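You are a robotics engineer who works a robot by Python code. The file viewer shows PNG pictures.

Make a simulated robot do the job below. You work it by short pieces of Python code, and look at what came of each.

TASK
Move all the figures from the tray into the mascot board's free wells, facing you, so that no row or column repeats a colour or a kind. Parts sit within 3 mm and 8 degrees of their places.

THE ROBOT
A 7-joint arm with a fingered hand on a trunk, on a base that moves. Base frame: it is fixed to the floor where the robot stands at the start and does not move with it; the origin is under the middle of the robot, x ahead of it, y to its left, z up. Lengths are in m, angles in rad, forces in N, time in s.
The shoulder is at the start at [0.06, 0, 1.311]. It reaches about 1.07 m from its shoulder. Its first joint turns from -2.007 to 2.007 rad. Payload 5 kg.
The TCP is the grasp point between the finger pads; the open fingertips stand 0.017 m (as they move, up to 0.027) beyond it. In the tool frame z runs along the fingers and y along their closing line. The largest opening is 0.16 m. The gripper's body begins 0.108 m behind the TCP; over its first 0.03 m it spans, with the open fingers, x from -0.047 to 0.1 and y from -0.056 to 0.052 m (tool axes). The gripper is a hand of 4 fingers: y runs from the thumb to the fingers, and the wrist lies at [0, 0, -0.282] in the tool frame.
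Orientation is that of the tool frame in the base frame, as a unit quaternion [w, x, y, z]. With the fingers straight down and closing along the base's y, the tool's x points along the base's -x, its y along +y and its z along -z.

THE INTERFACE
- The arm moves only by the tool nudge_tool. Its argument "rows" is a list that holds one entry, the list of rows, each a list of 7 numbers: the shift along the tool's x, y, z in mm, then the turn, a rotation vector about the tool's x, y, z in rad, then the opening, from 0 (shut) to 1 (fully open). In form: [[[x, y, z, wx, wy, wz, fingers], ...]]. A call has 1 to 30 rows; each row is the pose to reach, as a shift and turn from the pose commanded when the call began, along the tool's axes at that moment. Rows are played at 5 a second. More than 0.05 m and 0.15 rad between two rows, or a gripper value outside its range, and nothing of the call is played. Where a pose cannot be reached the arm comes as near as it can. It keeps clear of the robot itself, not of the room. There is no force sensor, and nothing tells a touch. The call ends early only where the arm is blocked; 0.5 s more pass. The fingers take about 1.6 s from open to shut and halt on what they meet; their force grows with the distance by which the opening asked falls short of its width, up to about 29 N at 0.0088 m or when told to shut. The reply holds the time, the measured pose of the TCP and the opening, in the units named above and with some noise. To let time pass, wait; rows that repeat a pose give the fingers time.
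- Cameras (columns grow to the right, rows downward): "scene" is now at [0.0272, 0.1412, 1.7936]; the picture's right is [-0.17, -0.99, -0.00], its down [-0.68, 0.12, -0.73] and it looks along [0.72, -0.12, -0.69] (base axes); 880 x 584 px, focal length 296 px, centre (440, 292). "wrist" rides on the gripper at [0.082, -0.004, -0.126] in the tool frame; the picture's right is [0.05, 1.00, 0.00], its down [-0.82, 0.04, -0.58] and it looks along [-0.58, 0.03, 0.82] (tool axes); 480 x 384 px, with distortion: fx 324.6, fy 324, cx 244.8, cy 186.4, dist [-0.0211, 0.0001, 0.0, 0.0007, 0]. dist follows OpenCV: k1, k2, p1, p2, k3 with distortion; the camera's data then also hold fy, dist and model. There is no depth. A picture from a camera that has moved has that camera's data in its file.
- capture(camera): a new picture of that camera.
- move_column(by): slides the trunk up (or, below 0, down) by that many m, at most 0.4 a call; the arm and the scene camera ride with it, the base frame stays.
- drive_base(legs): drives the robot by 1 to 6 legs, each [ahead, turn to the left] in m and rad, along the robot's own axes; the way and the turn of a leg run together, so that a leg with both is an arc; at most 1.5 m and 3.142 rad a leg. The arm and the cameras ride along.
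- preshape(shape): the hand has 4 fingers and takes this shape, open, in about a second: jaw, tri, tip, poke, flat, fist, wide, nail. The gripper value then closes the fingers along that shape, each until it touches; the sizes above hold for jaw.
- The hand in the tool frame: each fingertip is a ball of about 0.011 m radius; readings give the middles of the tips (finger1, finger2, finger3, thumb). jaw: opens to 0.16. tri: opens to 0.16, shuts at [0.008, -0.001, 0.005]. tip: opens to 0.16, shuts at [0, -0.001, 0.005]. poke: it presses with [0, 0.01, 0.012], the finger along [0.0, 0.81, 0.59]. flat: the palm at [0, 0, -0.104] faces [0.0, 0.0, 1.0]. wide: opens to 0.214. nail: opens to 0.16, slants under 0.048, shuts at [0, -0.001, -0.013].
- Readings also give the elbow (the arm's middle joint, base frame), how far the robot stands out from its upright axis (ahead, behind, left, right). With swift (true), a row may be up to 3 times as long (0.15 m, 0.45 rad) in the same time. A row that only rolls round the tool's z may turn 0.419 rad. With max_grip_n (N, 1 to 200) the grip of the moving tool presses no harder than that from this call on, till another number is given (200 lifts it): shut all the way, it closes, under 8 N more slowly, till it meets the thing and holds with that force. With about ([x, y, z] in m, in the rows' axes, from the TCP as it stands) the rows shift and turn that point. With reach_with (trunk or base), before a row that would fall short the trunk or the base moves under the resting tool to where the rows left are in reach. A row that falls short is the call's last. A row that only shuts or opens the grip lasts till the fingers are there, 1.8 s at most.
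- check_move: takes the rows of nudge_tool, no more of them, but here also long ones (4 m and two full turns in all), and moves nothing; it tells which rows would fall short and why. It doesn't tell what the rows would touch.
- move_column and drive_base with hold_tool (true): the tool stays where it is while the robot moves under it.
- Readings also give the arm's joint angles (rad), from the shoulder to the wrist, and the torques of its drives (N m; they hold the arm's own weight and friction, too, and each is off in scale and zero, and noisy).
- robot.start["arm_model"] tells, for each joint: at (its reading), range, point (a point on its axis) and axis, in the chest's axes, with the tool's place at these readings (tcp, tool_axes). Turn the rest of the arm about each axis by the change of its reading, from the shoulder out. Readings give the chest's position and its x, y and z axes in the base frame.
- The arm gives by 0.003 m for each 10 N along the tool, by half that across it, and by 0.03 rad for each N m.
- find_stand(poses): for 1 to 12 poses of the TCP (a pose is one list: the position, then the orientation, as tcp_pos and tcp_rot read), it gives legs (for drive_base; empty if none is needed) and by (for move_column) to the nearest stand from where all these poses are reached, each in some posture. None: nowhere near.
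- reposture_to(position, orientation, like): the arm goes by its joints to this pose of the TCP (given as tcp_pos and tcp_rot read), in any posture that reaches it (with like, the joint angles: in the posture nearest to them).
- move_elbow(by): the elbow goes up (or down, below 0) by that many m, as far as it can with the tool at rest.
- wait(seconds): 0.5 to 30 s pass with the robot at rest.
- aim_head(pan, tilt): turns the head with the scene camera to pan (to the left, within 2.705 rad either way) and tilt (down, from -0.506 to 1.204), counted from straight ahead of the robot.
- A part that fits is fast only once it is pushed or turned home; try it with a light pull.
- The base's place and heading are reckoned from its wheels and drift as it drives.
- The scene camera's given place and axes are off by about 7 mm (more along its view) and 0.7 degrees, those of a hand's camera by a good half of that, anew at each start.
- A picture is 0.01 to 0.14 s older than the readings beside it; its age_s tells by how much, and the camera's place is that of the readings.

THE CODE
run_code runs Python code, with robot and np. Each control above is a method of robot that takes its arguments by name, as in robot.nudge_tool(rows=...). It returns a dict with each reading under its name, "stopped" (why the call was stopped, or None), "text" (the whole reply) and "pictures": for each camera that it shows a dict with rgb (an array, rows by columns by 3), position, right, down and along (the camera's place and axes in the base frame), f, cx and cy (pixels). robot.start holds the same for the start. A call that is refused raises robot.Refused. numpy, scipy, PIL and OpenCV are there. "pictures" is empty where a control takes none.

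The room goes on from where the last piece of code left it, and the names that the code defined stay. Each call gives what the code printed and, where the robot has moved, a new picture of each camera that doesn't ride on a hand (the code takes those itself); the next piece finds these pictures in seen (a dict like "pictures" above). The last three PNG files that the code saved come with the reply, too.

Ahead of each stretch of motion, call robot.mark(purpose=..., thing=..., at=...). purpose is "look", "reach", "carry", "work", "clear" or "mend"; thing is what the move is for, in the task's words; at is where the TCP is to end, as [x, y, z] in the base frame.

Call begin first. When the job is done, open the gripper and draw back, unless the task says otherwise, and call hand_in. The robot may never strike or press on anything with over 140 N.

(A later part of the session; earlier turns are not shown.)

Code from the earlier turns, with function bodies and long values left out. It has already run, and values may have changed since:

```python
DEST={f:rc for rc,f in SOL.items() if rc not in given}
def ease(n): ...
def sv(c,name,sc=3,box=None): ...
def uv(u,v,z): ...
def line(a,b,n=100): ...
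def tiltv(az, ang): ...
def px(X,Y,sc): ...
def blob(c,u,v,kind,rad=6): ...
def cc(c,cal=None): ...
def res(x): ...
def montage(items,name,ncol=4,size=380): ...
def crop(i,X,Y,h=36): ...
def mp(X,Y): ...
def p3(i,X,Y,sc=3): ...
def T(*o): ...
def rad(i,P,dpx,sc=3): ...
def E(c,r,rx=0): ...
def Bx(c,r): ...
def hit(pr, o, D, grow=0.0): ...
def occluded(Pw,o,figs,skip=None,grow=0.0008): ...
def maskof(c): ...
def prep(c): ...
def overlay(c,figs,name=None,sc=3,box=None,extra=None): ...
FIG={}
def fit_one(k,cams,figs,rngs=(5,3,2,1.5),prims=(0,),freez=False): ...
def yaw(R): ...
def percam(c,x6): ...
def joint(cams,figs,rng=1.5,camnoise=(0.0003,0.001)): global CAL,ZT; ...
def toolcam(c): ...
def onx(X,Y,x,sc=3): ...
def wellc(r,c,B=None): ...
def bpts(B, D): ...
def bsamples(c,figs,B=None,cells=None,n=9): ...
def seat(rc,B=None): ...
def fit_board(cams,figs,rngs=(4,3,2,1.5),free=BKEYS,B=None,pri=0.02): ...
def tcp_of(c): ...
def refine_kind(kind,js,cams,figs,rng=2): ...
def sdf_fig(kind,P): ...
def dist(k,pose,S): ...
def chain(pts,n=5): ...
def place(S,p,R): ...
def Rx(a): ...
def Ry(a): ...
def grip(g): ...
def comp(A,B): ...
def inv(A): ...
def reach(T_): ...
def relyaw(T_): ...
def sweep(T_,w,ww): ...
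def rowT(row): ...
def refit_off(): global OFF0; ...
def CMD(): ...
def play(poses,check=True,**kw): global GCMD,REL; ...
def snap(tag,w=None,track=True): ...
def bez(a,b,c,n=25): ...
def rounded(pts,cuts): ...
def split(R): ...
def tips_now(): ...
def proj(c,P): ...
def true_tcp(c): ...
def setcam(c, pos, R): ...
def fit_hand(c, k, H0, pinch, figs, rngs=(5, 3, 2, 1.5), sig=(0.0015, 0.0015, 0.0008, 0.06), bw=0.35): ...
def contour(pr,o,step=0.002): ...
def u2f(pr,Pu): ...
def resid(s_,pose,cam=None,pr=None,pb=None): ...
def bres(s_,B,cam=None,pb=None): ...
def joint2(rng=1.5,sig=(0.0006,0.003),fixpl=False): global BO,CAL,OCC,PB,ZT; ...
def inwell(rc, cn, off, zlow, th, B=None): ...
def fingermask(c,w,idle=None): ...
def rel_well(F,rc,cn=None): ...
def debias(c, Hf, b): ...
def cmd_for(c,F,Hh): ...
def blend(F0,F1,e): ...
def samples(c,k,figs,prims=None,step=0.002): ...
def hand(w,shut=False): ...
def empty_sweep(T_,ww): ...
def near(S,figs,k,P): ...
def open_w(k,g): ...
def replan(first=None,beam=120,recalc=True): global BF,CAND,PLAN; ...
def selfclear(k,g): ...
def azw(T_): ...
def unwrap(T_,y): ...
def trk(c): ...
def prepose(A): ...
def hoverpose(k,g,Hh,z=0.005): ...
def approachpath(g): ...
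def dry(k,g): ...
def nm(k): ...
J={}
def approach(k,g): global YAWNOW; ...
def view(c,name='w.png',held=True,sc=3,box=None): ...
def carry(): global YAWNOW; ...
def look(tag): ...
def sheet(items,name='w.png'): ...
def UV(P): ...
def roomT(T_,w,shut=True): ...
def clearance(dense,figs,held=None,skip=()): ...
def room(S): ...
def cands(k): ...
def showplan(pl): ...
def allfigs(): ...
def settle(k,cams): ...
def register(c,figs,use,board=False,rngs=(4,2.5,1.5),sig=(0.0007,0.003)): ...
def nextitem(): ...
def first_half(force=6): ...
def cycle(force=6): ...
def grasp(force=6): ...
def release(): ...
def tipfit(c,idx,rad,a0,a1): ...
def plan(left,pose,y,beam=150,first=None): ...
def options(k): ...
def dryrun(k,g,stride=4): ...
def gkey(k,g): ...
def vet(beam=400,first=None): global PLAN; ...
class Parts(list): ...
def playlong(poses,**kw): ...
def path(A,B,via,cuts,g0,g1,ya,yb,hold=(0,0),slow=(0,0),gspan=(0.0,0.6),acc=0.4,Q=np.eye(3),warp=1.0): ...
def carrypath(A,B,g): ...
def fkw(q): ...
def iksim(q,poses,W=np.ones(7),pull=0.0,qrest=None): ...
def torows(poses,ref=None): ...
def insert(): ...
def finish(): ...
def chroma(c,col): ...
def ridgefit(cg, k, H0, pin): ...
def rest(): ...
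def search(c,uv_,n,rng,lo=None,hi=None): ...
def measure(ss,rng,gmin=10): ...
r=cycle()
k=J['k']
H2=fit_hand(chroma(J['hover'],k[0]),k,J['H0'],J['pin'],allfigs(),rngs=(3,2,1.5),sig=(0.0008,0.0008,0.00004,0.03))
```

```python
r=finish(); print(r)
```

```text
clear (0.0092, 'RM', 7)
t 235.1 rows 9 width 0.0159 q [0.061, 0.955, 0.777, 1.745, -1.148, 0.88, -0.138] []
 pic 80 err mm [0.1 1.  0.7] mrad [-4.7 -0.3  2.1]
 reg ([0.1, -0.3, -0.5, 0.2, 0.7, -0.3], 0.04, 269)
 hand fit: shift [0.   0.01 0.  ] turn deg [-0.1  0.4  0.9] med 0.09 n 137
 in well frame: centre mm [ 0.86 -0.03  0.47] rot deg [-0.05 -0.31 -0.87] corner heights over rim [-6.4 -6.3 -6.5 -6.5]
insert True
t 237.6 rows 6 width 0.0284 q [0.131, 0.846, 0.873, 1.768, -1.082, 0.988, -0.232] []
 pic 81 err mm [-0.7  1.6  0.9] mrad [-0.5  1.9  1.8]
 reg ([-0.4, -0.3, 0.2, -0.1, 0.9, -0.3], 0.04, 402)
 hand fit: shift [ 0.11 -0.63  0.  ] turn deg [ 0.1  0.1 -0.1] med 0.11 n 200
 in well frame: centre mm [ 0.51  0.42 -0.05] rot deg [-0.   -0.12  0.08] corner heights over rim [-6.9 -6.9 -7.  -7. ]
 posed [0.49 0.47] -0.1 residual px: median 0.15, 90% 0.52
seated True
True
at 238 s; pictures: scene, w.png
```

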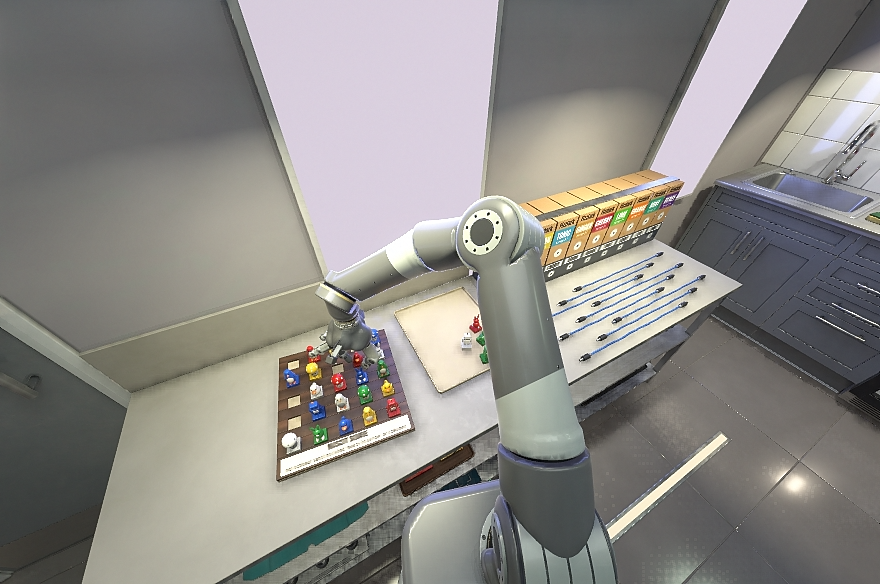

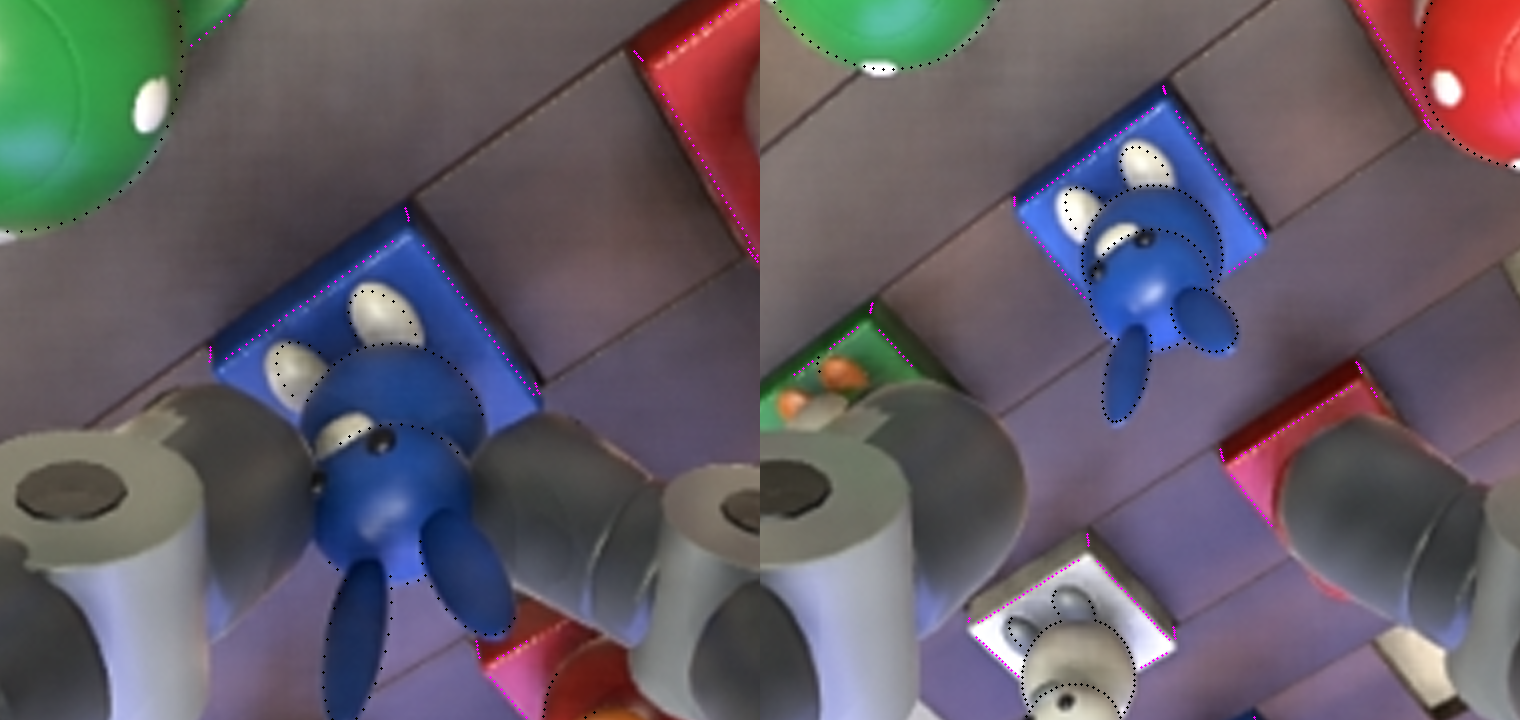

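```python
r=cycle()
print(r)
```

```text
RR dry: every row is in reach | rows 14 26 | clear (0.0213, 'RR', 297) (0.0212, 'BX', 255)
t 240.9 rows 14 width 0.0301 q [0.504, 0.977, 0.543, 1.321, -0.859, 1.159, 0.271] []
 pic 82 err mm [ 0.1 -1.3 -0.3] mrad [-5.6 -0.7 -0.4]
 reg ([-0.6, 0.2, 0.0, 1.5, 0.4, -1.2], 0.11, 288)
 seen {'RR': (0.1, 0.3, 0.09, 67), 'WX': (0.3, 0.8, 0.14, 75), 'GD': (0.2, 0.6, 0.13, 64), 'YX': (0.0, -0.5, 0.07, 40), 'GX': (0.1, 0.1, 0.06, 62)}
approach True
 descent clear (0.0056, 'RR', 99)
t 243.7 rows 8 width 0.016 q [0.483, 1.058, 0.51, 1.312, -0.86, 1.07, 0.314] []
 tips [[0.0294, 0.1106, -0.004], [0.0008, 0.0186, 0.0063], [-0.0292, 0.1147, -0.0058], [0.0001, -0.0214, 0.0041]]
 pic 83 err mm [-0.9 -0.2 -0.1] mrad [-5.9 -1.6 -1.9]
 reg ([0.6, -0.1, -0.2, 0.4, -1.1, 2.6], 0.12, 152)
 pinch point in tool [-0.2 -0.6  4.8]
 hand fit: shift [-0.42  0.17 -0.  ] turn deg [ 0.4  1.1 -1. ] med 0.07 n 190
grasp True
 clear (0.0204, 'BX', 297)
t 249.4 rows 26 width 0.0161 q [-0.23, 1.047, 0.925, 1.663, -1.347, 0.993, -1.108] []
 tips [[0.0298, 0.1002, 0.0046], [0.0008, 0.0186, 0.0063], [-0.0297, 0.0992, 0.0028], [0.0001, -0.0214, 0.0041]]
 pic 84 err mm [-0.9  1.5  0.3] mrad [ 0.6 -6.2 -3.5]
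 reg ([0.5, -0.1, 0.1, 0.3, -0.6, 0.5], 0.06, 151)
 hand fit: shift [-0.12  0.08 -0.  ] turn deg [-0.1  0.5 -0.8] med 0.03 n 165
 in well frame: centre mm [-0.54 -2.61 15.01] rot deg [-4.4   4.47  0.68] corner heights over rim [ 5.5  8.1 10.7  8.1]
carry True turn 1.0, plinth from tray pose 0.65 mm, from grasp fit 0.30 mm
 clear (0.0095, 'BX', 4)
t 251.4 rows 9 width 0.016 q [-0.298, 1.11, 0.892, 1.522, -1.293, 1.145, -1.255] []
 pic 85 err mm [-0.1  2.   1.1] mrad [-2.6 -2.2 -0.7]
 reg ([-0.0, -0.7, -0.2, -0.8, -0.0, 0.0], 0.04, 103)
 hand fit: shift [-0.46  0.13 -0.01] turn deg [-0.1  1.3  0.1] med 0.04 n 121
 in well frame: centre mm [ 1.1   1.14 -0.14] rot deg [ 1.06 -1.28  0.08] corner heights over rim [-6.4 -7.  -7.7 -7.1]
insert True
t 253.9 rows 6 width 0.0287 q [-0.26, 1.012, 0.956, 1.536, -1.253, 1.241, -1.319] []
 pic 86 err mm [-0.2  1.6 -0.1] mrad [-0.8 -2.7 -0.2]
 reg ([-0.0, -0.8, -0.4, -1.8, 1.0, 0.0], 0.04, 193)
 hand fit: shift [ 0.79 -0.14 -0.  ] turn deg [ 0.1  0.8 -0.4] med 0.1 n 182
 in well frame: centre mm [ 0.68  0.74 -0.02] rot deg [ 0.52 -0.56  0.37] corner heights over rim [-6.6 -6.9 -7.2 -6.9]
 posed [0.53 0.43] 0.8 residual px: median 0.15, 90% 1.20
seated True
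True
at 254 s; pictures: scene, w0.png, w.png
```

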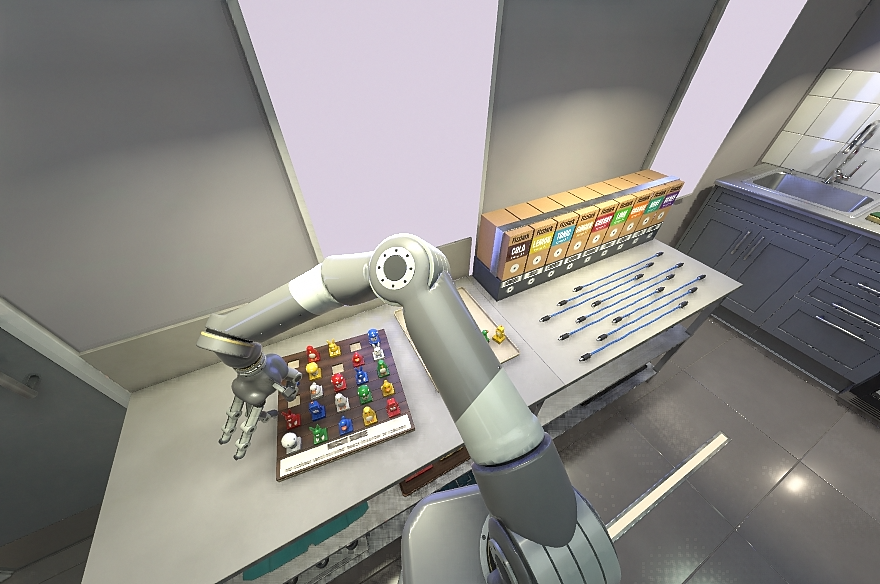

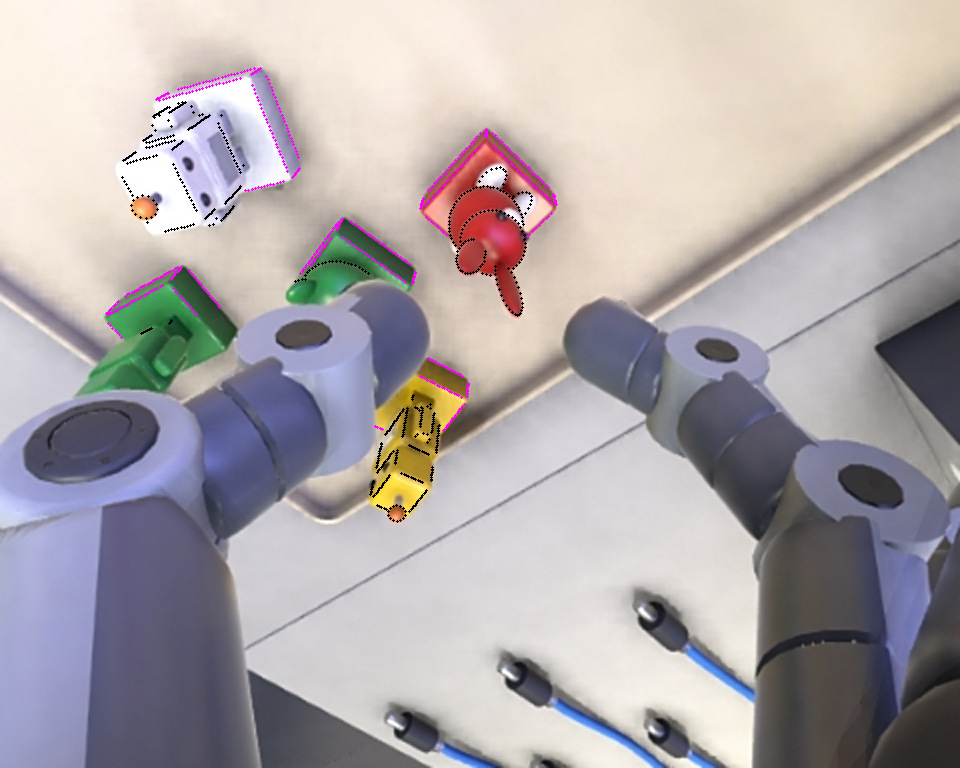

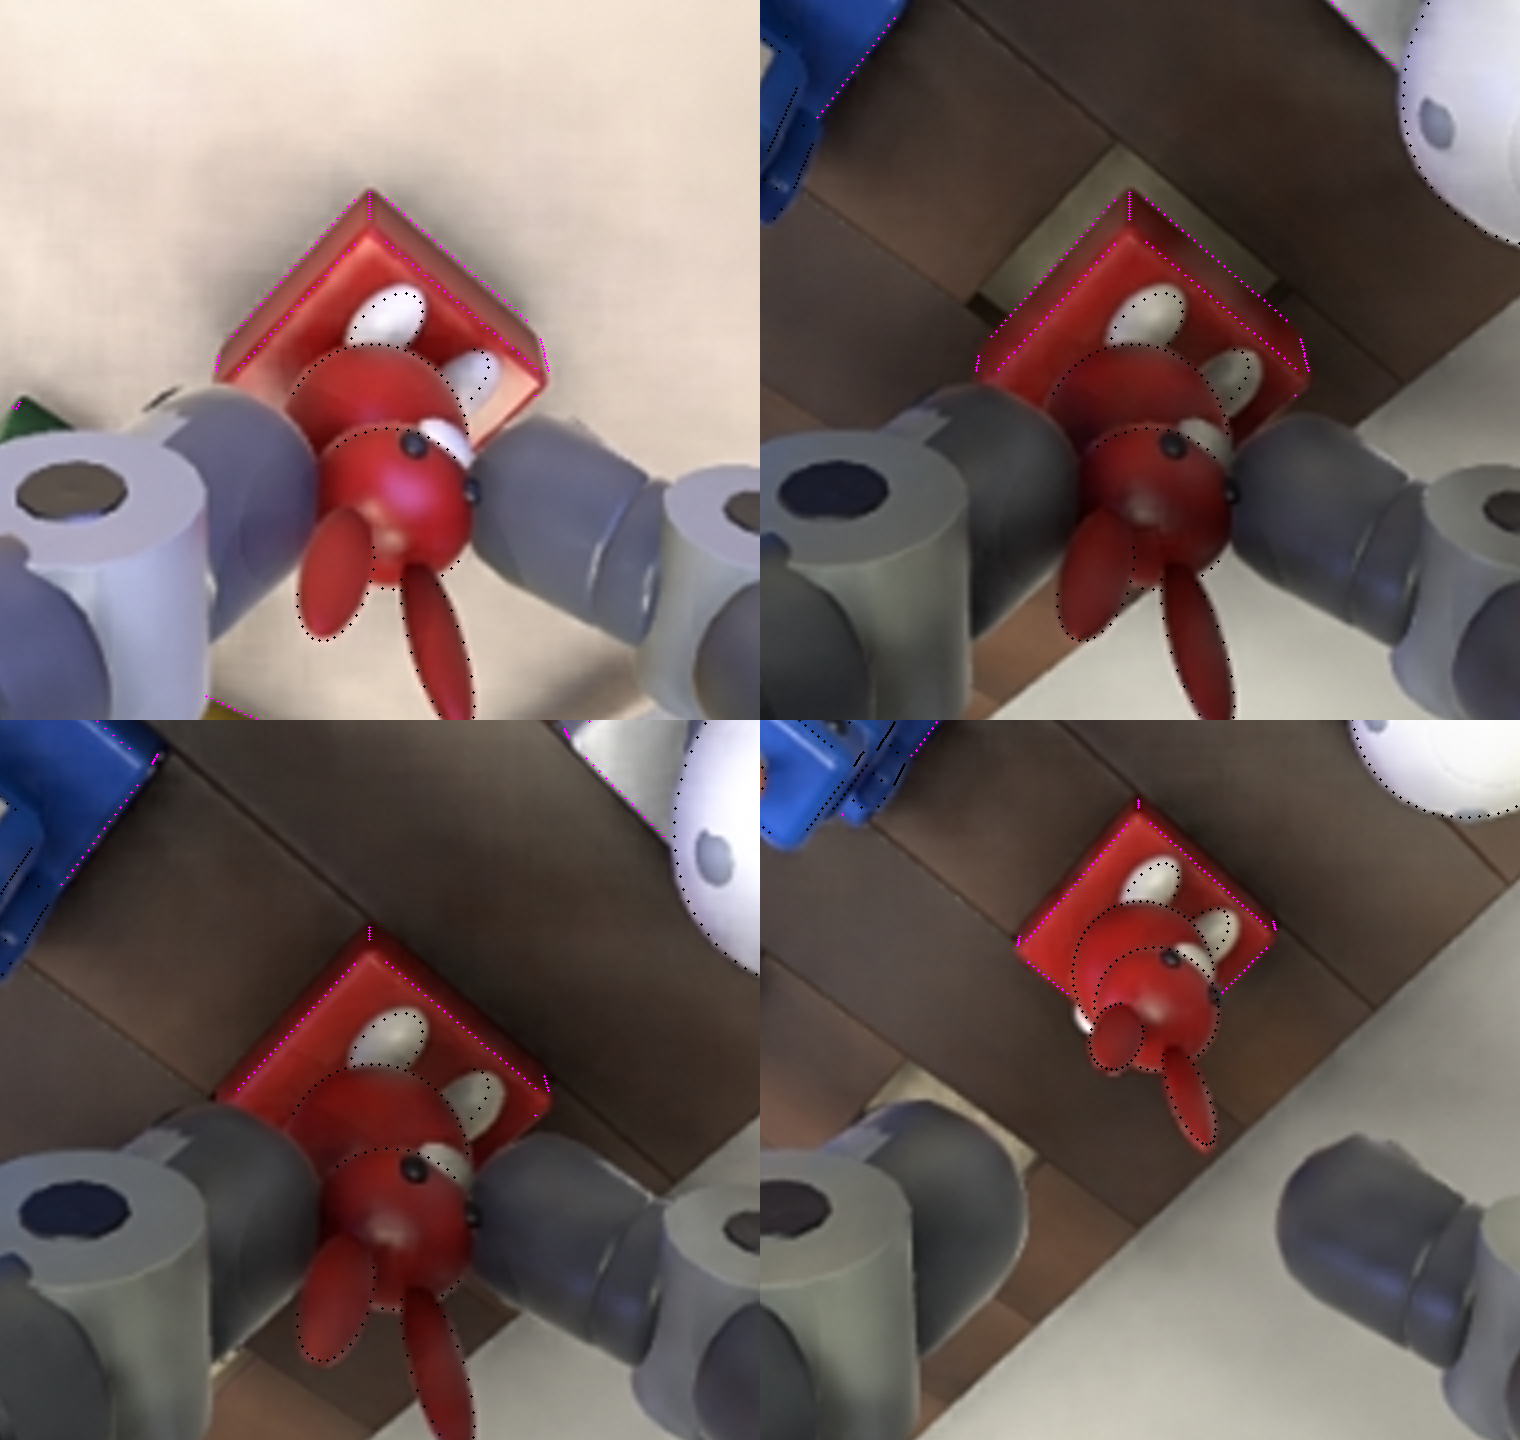

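```python
print(nextitem())
r=first_half()
print(r)
```

```text
('WX', {'a': -90, 'p': (0, 0, 57.5), 'w': 0.0154, 'tx': 0, 'ty': 0, 'A': (array([ 0.6736, -0.4458,  0.8882]), array([[-0.5759, -0.8176,  0.    ],
       [-0.8176,  0.5759,  0.    ],
       [ 0.    ,  0.    , -1.    ]])), 'B': (array([ 0.8953, -0.1277,  0.8969]), array([[ 0.2698,  0.9629,  0.    ],
       [ 0.9629, -0.2698,  0.    ],
       [ 0.    ,  0.    , -1.    ]])), 'ya': np.float64(4.6641648326389955), 'yb': np.float64(1.290032513839619), 'ww': 0.0254, 'cn': (1, 1), 'ca': {'BR': -0.001761374918609988}, 'cb': {}, 'rm': 0.017571348762204907, 'c0': np.float64(1.2319774965175116)})
WX dry: every row is in reach | rows 16 25 | clear (0.0251, 'WX', 297) (0.0224, 'GD', 9)
t 257.5 rows 16 width 0.0272 q [0.761, 0.997, 0.948, 1.655, -1.258, 1.185, -2.793] []
 pic 87 err mm [-0.5  0.3 -2.4] mrad [ 5.1  3.9 -1.2]
 reg ([0.6, -0.3, 1.4, 1.0, -0.1, 1.5], 0.06, 324)
 seen {'WX': (0.3, 0.1, 0.11, 70), 'GX': (0.8, -1.0, 0.1, 34)}
approach True
 descent clear (0.0053, 'WX', 84)
t 260.2 rows 7 width 0.0147 q [0.735, 1.052, 0.897, 1.656, -1.288, 1.114, -2.738] []
 tips [[0.0298, 0.1127, -0.0048], [-0.0008, 0.0163, 0.0055], [-0.0295, 0.1117, -0.0049], [0.0005, -0.0199, 0.0038]]
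 pic 88 err mm [-1.   2.1 -0.2] mrad [ 2.7  1.3 -1.5]
 reg ([0.4, -0.2, 0.1, -0.3, -0.6, -0.3], 0.05, 105)
 pinch point in tool [ 1.2 -2.3  5.4]
 hand fit: shift [-0.47  1.32  0.  ] turn deg [0.2 0.1 0.6] med 0.09 n 149
grasp True
True
at 260 s; pictures: scene, w0.png
```

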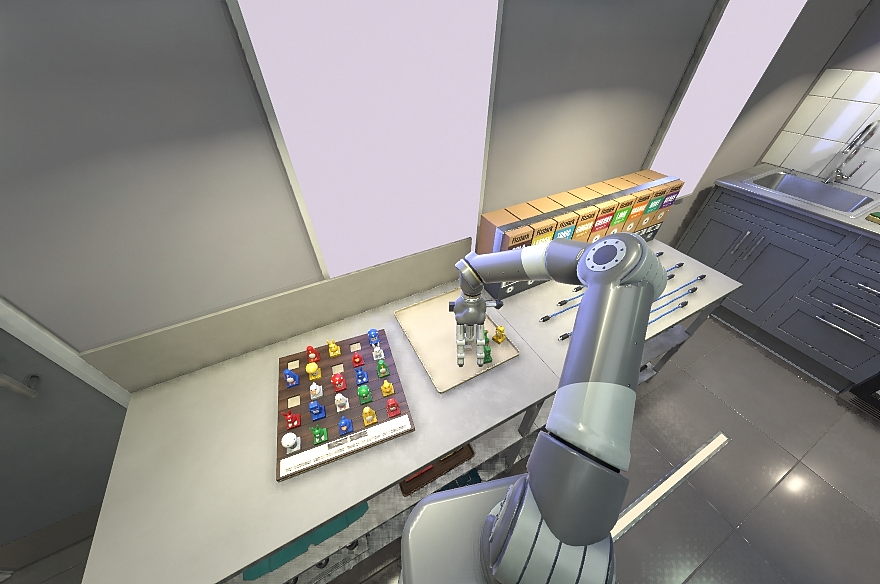

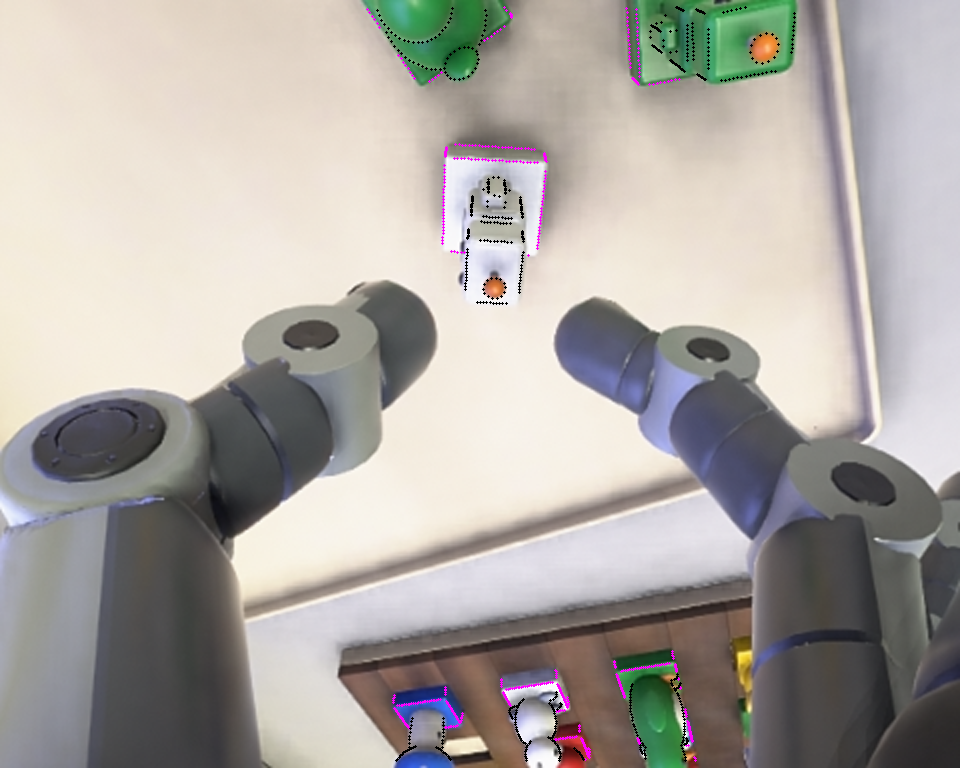

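```python
view(J['held'],'w.png',sc=7,box=(180,80,315,230))
```

```text
at 260 s; pictures: w.png
```

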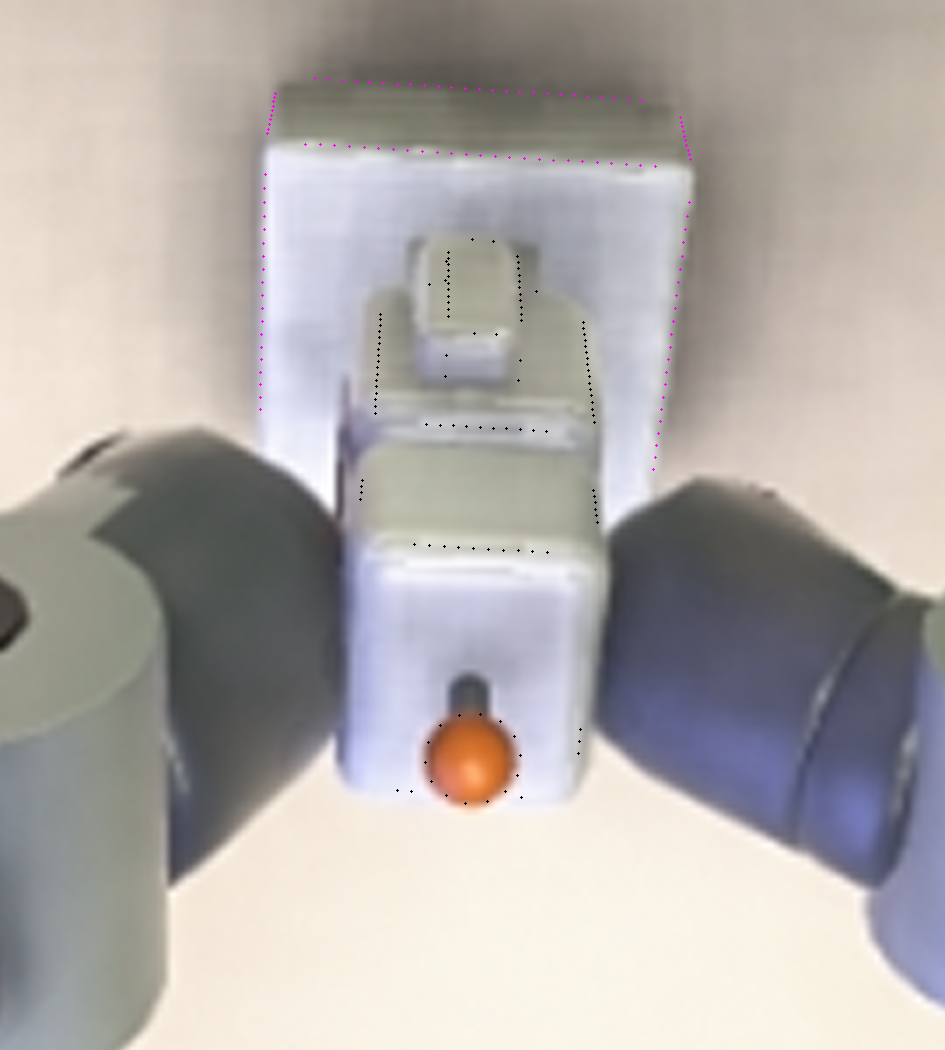

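```python
r=rest(); print(r)
```

```text
clear (0.0212, 'GD', 6)
t 265.7 rows 25 width 0.0146 q [-0.086, 1.077, 0.625, 1.239, -0.915, 1.066, 0.298] []
 tips [[0.0293, 0.0949, 0.0034], [-0.0008, 0.0163, 0.0055], [-0.0304, 0.0949, 0.005], [0.0005, -0.0199, 0.0038]]
 pic 89 err mm [-1.   0.6 -1.9] mrad [-0.1  0.4  4.1]
 reg ([0.5, 0.6, 0.3, 1.8, -0.9, 0.0], 0.08, 122)
 hand fit: shift [-0.14  0.3   0.  ] turn deg [ 0.6  1.9 -0.6] med 0.08 n 154
 in well frame: centre mm [-0.03 -4.08 13.11] rot deg [-6.46  3.87  0.91] corner heights over rim [3.2 6.9 9.2 5.5]
carry True turn 2.1, plinth from tray pose 1.58 mm, from grasp fit 1.78 mm
False
at 266 s; pictures: scene, w.png
```

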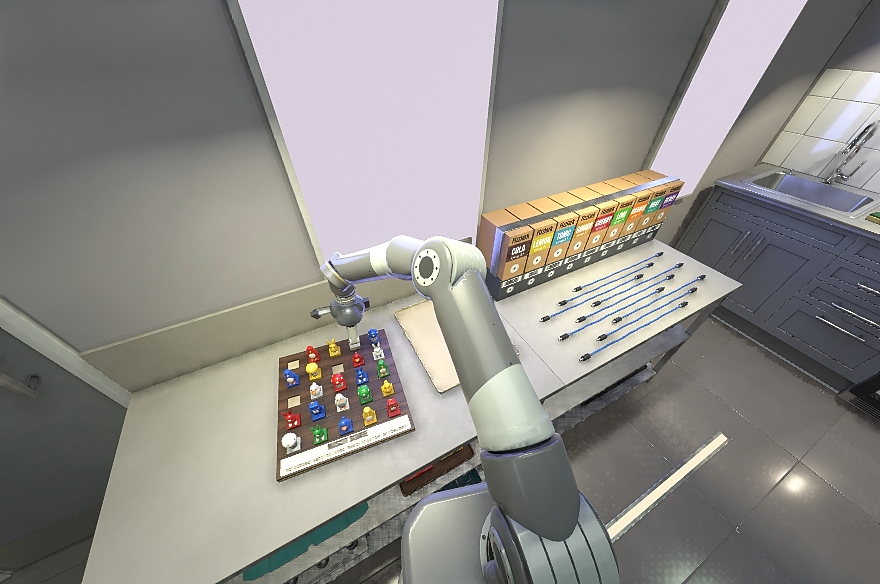

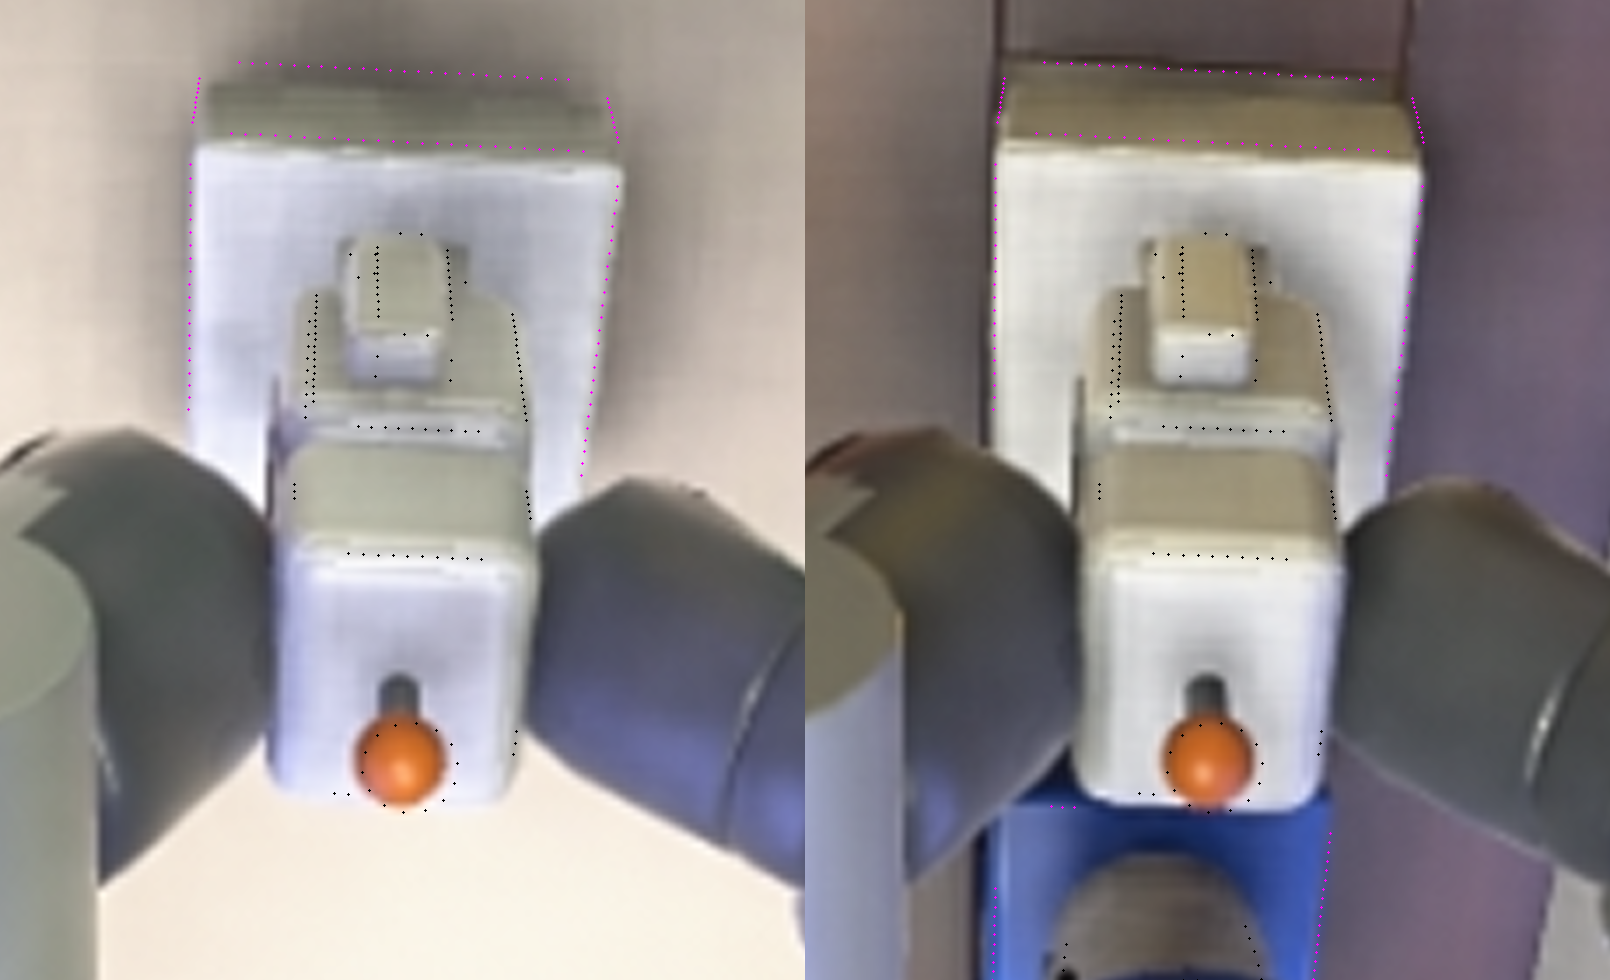

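```python
k=J['k']
J['H']=J['Hheld']
rel_well(comp(J['hover']['tcp'],J['H']),DEST[k])
view(J['hover'],'w.png',sc=7,box=(170,60,325,230))
```

```text
in well frame: centre mm [-0.4  -2.35 12.96] rot deg [-4.61  4.49  0.23] corner heights over rim [3.4 6.1 8.7 6. ]
at 266 s; pictures: w.png
```

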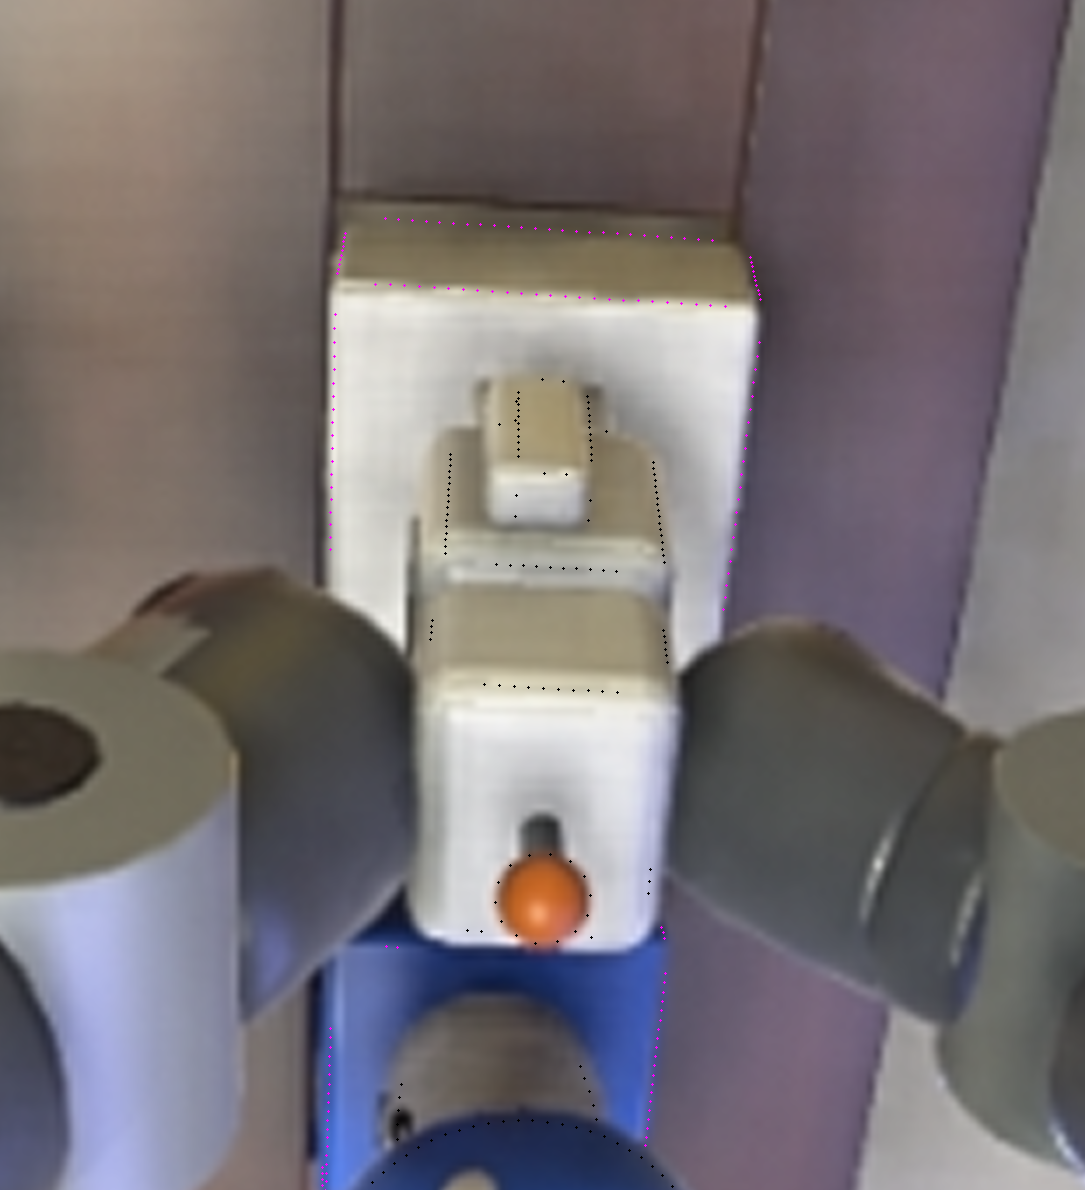

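```python
r=finish(); print(r)
```

```text
clear (0.0204, 'room', -1)
t 268.0 rows 9 width 0.0138 q [-0.19, 1.161, 0.56, 1.04, -0.948, 1.276, 0.199] []
 pic 90 err mm [ 1.8 -0.6  0.1] mrad [0.3 3.3 0.2]
 reg ([-0.5, -0.1, 0.3, -0.2, -0.2, -2.6], 0.05, 172)
 hand fit: shift [0.09 0.81 0.01] turn deg [ 2.9  2.4 -0.7] med 0.09 n 160
 in well frame: centre mm [ 0.66 -0.41  1.65] rot deg [-2.22 -3.09  0.3 ] corner heights over rim [-5.  -3.7 -5.5 -6.8]
insert True
t 270.3 rows 5 width 0.0257 q [-0.176, 1.084, 0.586, 1.052, -0.96, 1.361, 0.166] []
 pic 91 err mm [-0.5 -0.4  0.4] mrad [-3.5  2.4 -0.6]
 reg ([0.3, 0.4, 0.3, 1.2, -0.5, -0.2], 0.04, 200)
 hand fit: shift [-0.13  0.35 -0.  ] turn deg [-0.  -0.   0.2] med 0.13 n 171
 in well frame: centre mm [-0.36  0.13  0.  ] rot deg [ 0.01  0.02 -0.21] corner heights over rim [-6.9 -6.9 -6.9 -6.9]
 posed [-0.33  0.27] -0.2 residual px: median 0.29, 90% 1.36
seated True
True
at 270 s; pictures: scene, w.png
```

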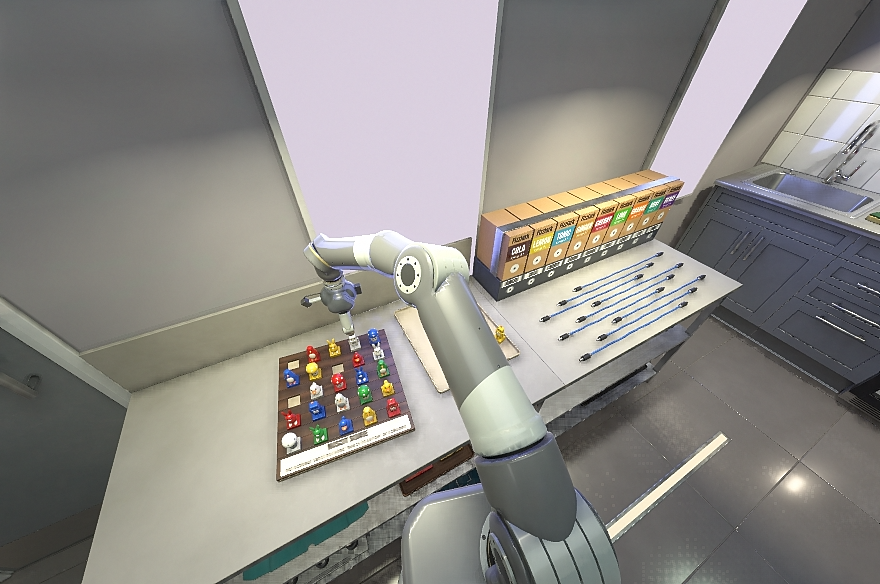

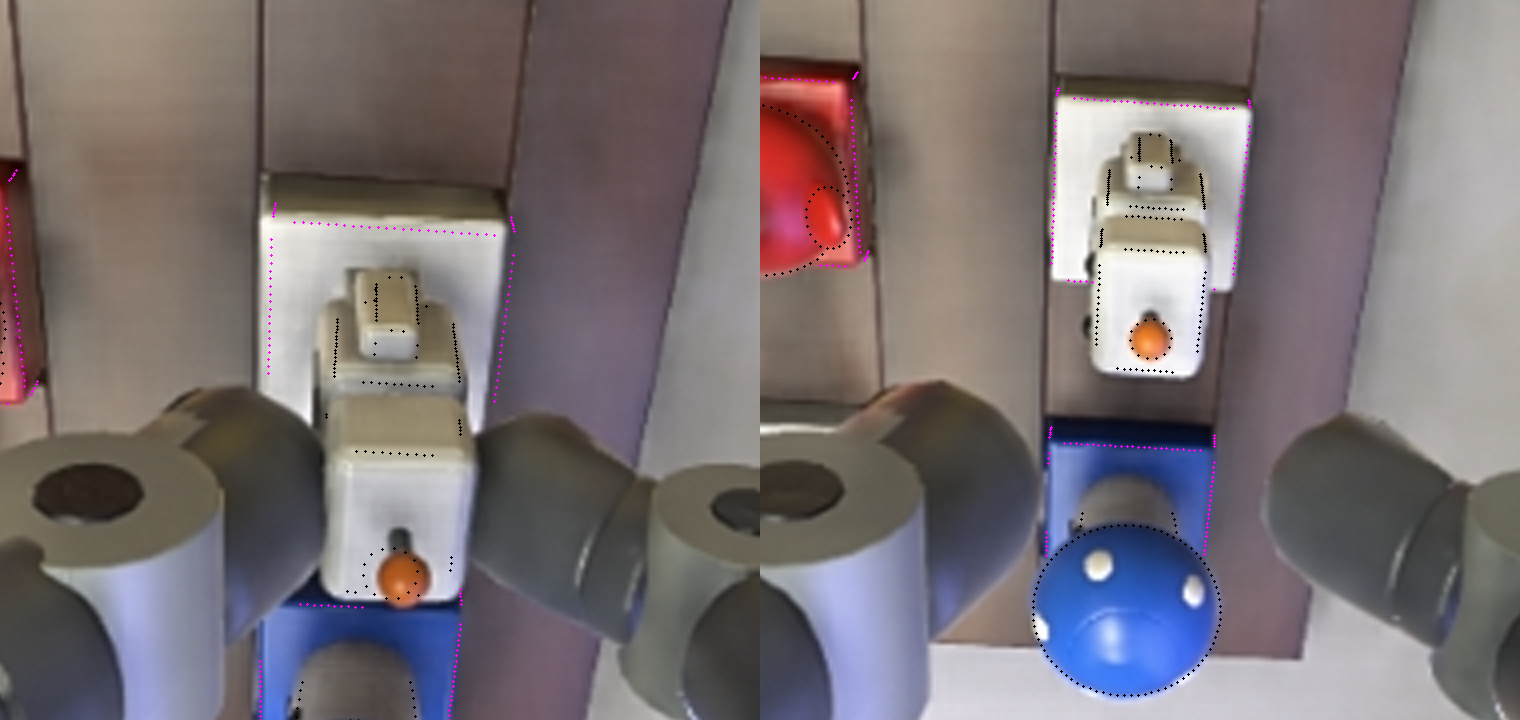

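```python
r=cycle(); print(r)
```

```text
YX dry: every row is in reach | rows 14 22 | clear (0.0177, 'room', -1) (0.0155, 'GD', 3)
t 273.7 rows 14 width 0.03 q [0.737, 0.913, 0.642, 1.524, -0.932, 1.08, -0.791] []
 pic 92 err mm [-0.1 -0.3 -1.7] mrad [-3.4  1.5 -0.6]
 reg ([-0.2, -0.0, 0.2, -0.5, -0.5, 0.3], 0.17, 112)
 seen {'GD': (0.0, 0.2, 0.21, 54), 'YX': (0.1, -0.3, 0.12, 62)}
approach True
 descent clear (0.0053, 'YX', 99)
t 276.4 rows 7 width 0.0156 q [0.73, 0.979, 0.628, 1.522, -0.969, 1.019, -0.738] []
 tips [[0.0298, 0.1105, -0.003], [0.0001, 0.0178, 0.0063], [-0.0302, 0.1062, 0.0006], [0.0005, -0.022, 0.0042]]
 pic 93 err mm [-1.  -0.6 -1.1] mrad [-4.3  2.2 -1.1]
 reg ([0.6, 0.6, -0.1, 1.2, -2.0, 1.8], 0.19, 63)
 pinch point in tool [-0.2 -0.5  4.5]
 hand fit: shift [-0.15 -0.8   0.  ] turn deg [0.8 0.1 0. ] med 0.11 n 162
grasp True
 clear (0.0156, 'GD', 0)
t 281.3 rows 22 width 0.0147 q [-0.291, 1.077, 0.829, 1.421, -1.189, 1.066, -0.702] []
 tips [[0.0305, 0.0995, 0.003], [0.0001, 0.0178, 0.0063], [-0.0303, 0.1029, 0.0018], [0.0005, -0.022, 0.0042]]
 pic 94 err mm [ 0.4 -0.4 -0.8] mrad [ 1.9  1.1 -1.6]
 reg ([-0.4, -0.0, -0.4, 0.5, 2.1, 0.1], 0.04, 163)
 hand fit: shift [-0.04  0.23 -0.  ] turn deg [ 0.4  0.3 -0.2] med 0.1 n 129
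 in well frame: centre mm [-0.68 -0.79 13.21] rot deg [-4.22  3.99  0.13] corner heights over rim [3.9 6.4 8.7 6.2]
carry True turn 0.5, plinth from tray pose 1.73 mm, from grasp fit 0.30 mm
False
at 281 s; pictures: scene, w0.png, w.png
```

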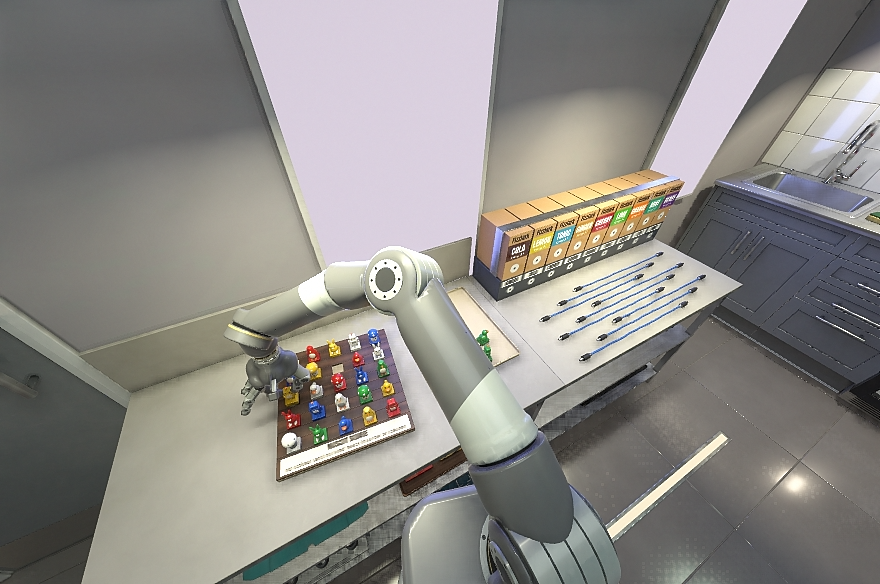

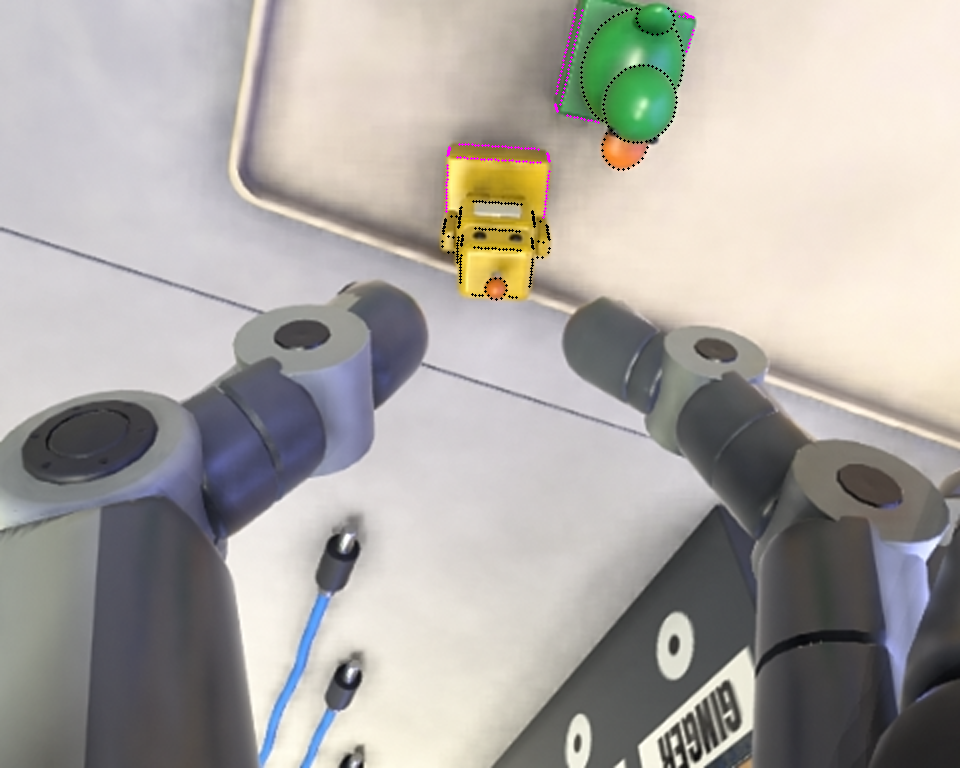

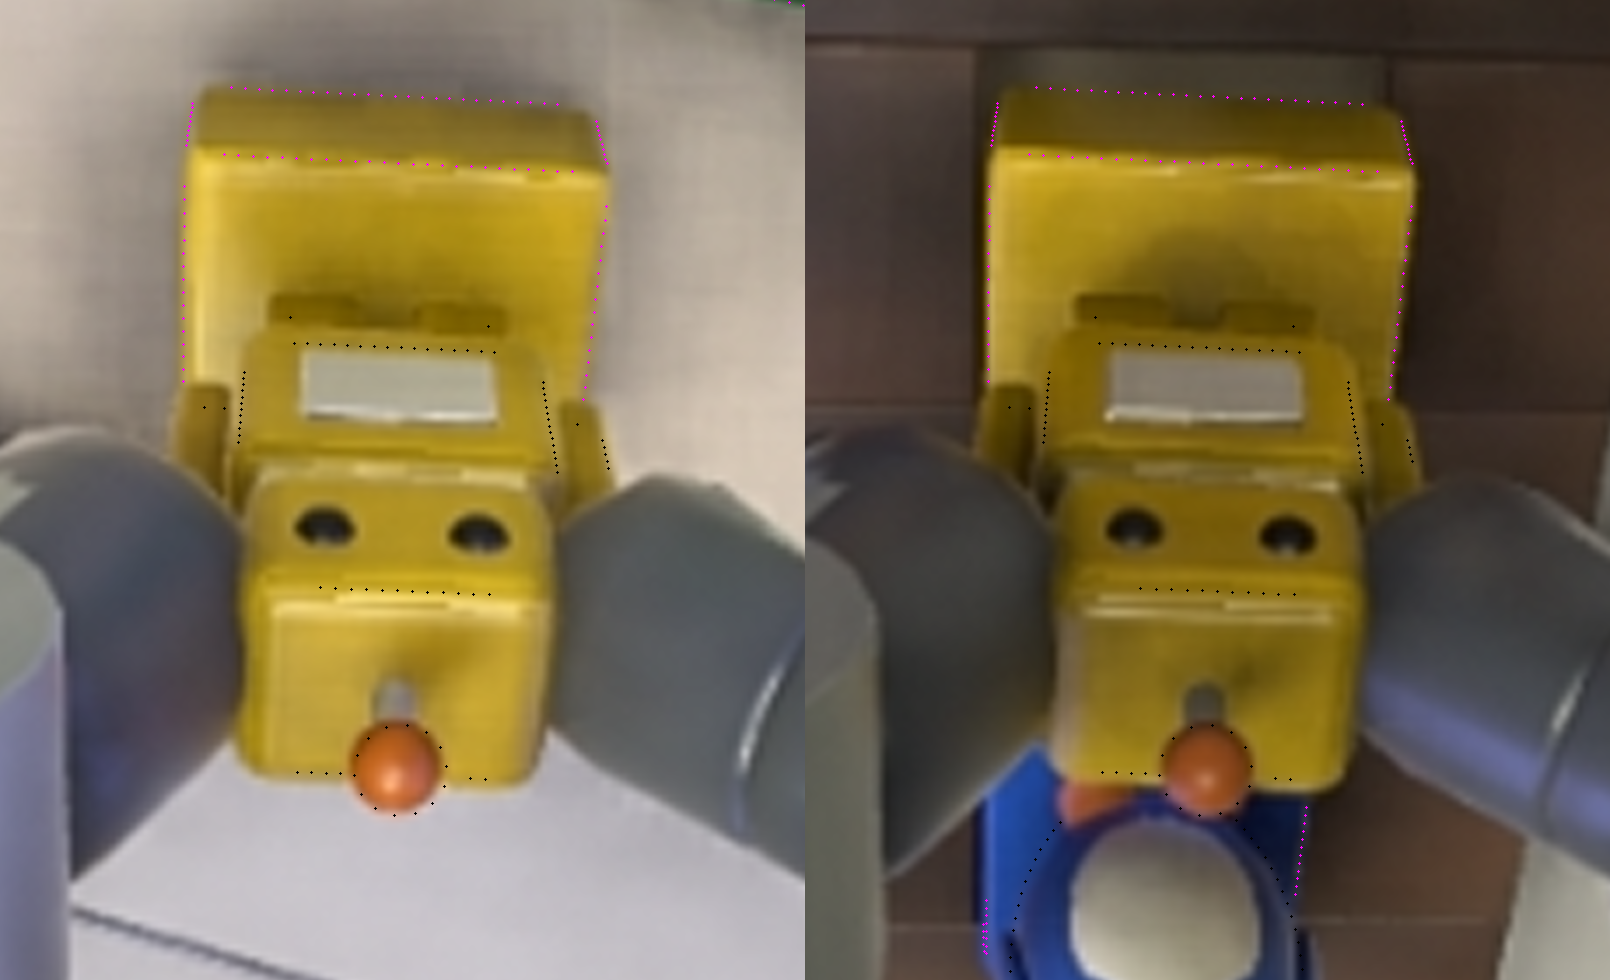

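```python
r=finish(); print(r)
```

```text
clear (0.0221, 'WD', 4)
t 283.4 rows 9 width 0.0147 q [-0.374, 1.14, 0.787, 1.267, -1.175, 1.225, -0.826] []
 pic 95 err mm [ 0.5 -0.4 -0.3] mrad [-5.3 -0.4 -1.3]
 reg ([-0.6, 0.0, 0.3, 1.2, -1.5, 2.3], 0.04, 185)
 hand fit: shift [-0.11  0.02 -0.01] turn deg [-0.1  0.7  0.6] med 0.13 n 119
 in well frame: centre mm [0.63 0.48 0.8 ] rot deg [ 0.13 -0.31 -0.41] corner heights over rim [-6.  -6.1 -6.2 -6.2]
insert True
t 285.6 rows 5 width 0.0301 q [-0.363, 1.059, 0.806, 1.271, -1.138, 1.3, -0.88] []
 pic 96 err mm [ 0.   0.3 -2.9] mrad [-0.1  2.2 -0.9]
 reg ([-0.3, 0.3, 0.6, 1.2, -1.9, 0.6], 0.05, 267)
 hand fit: shift [ 0.3  -0.22  0.  ] turn deg [-1.6  1.8 -1. ] med 0.11 n 151
 in well frame: centre mm [ 0.78 -0.2   0.01] rot deg [-1.63 -1.8   1.09] corner heights over rim [-6.9 -5.9 -7.  -7.9]
 posed [-0.05  0.23] 0.6 residual px: median 0.35, 90% 1.42
seated True
True
at 286 s; pictures: scene, w.png
```

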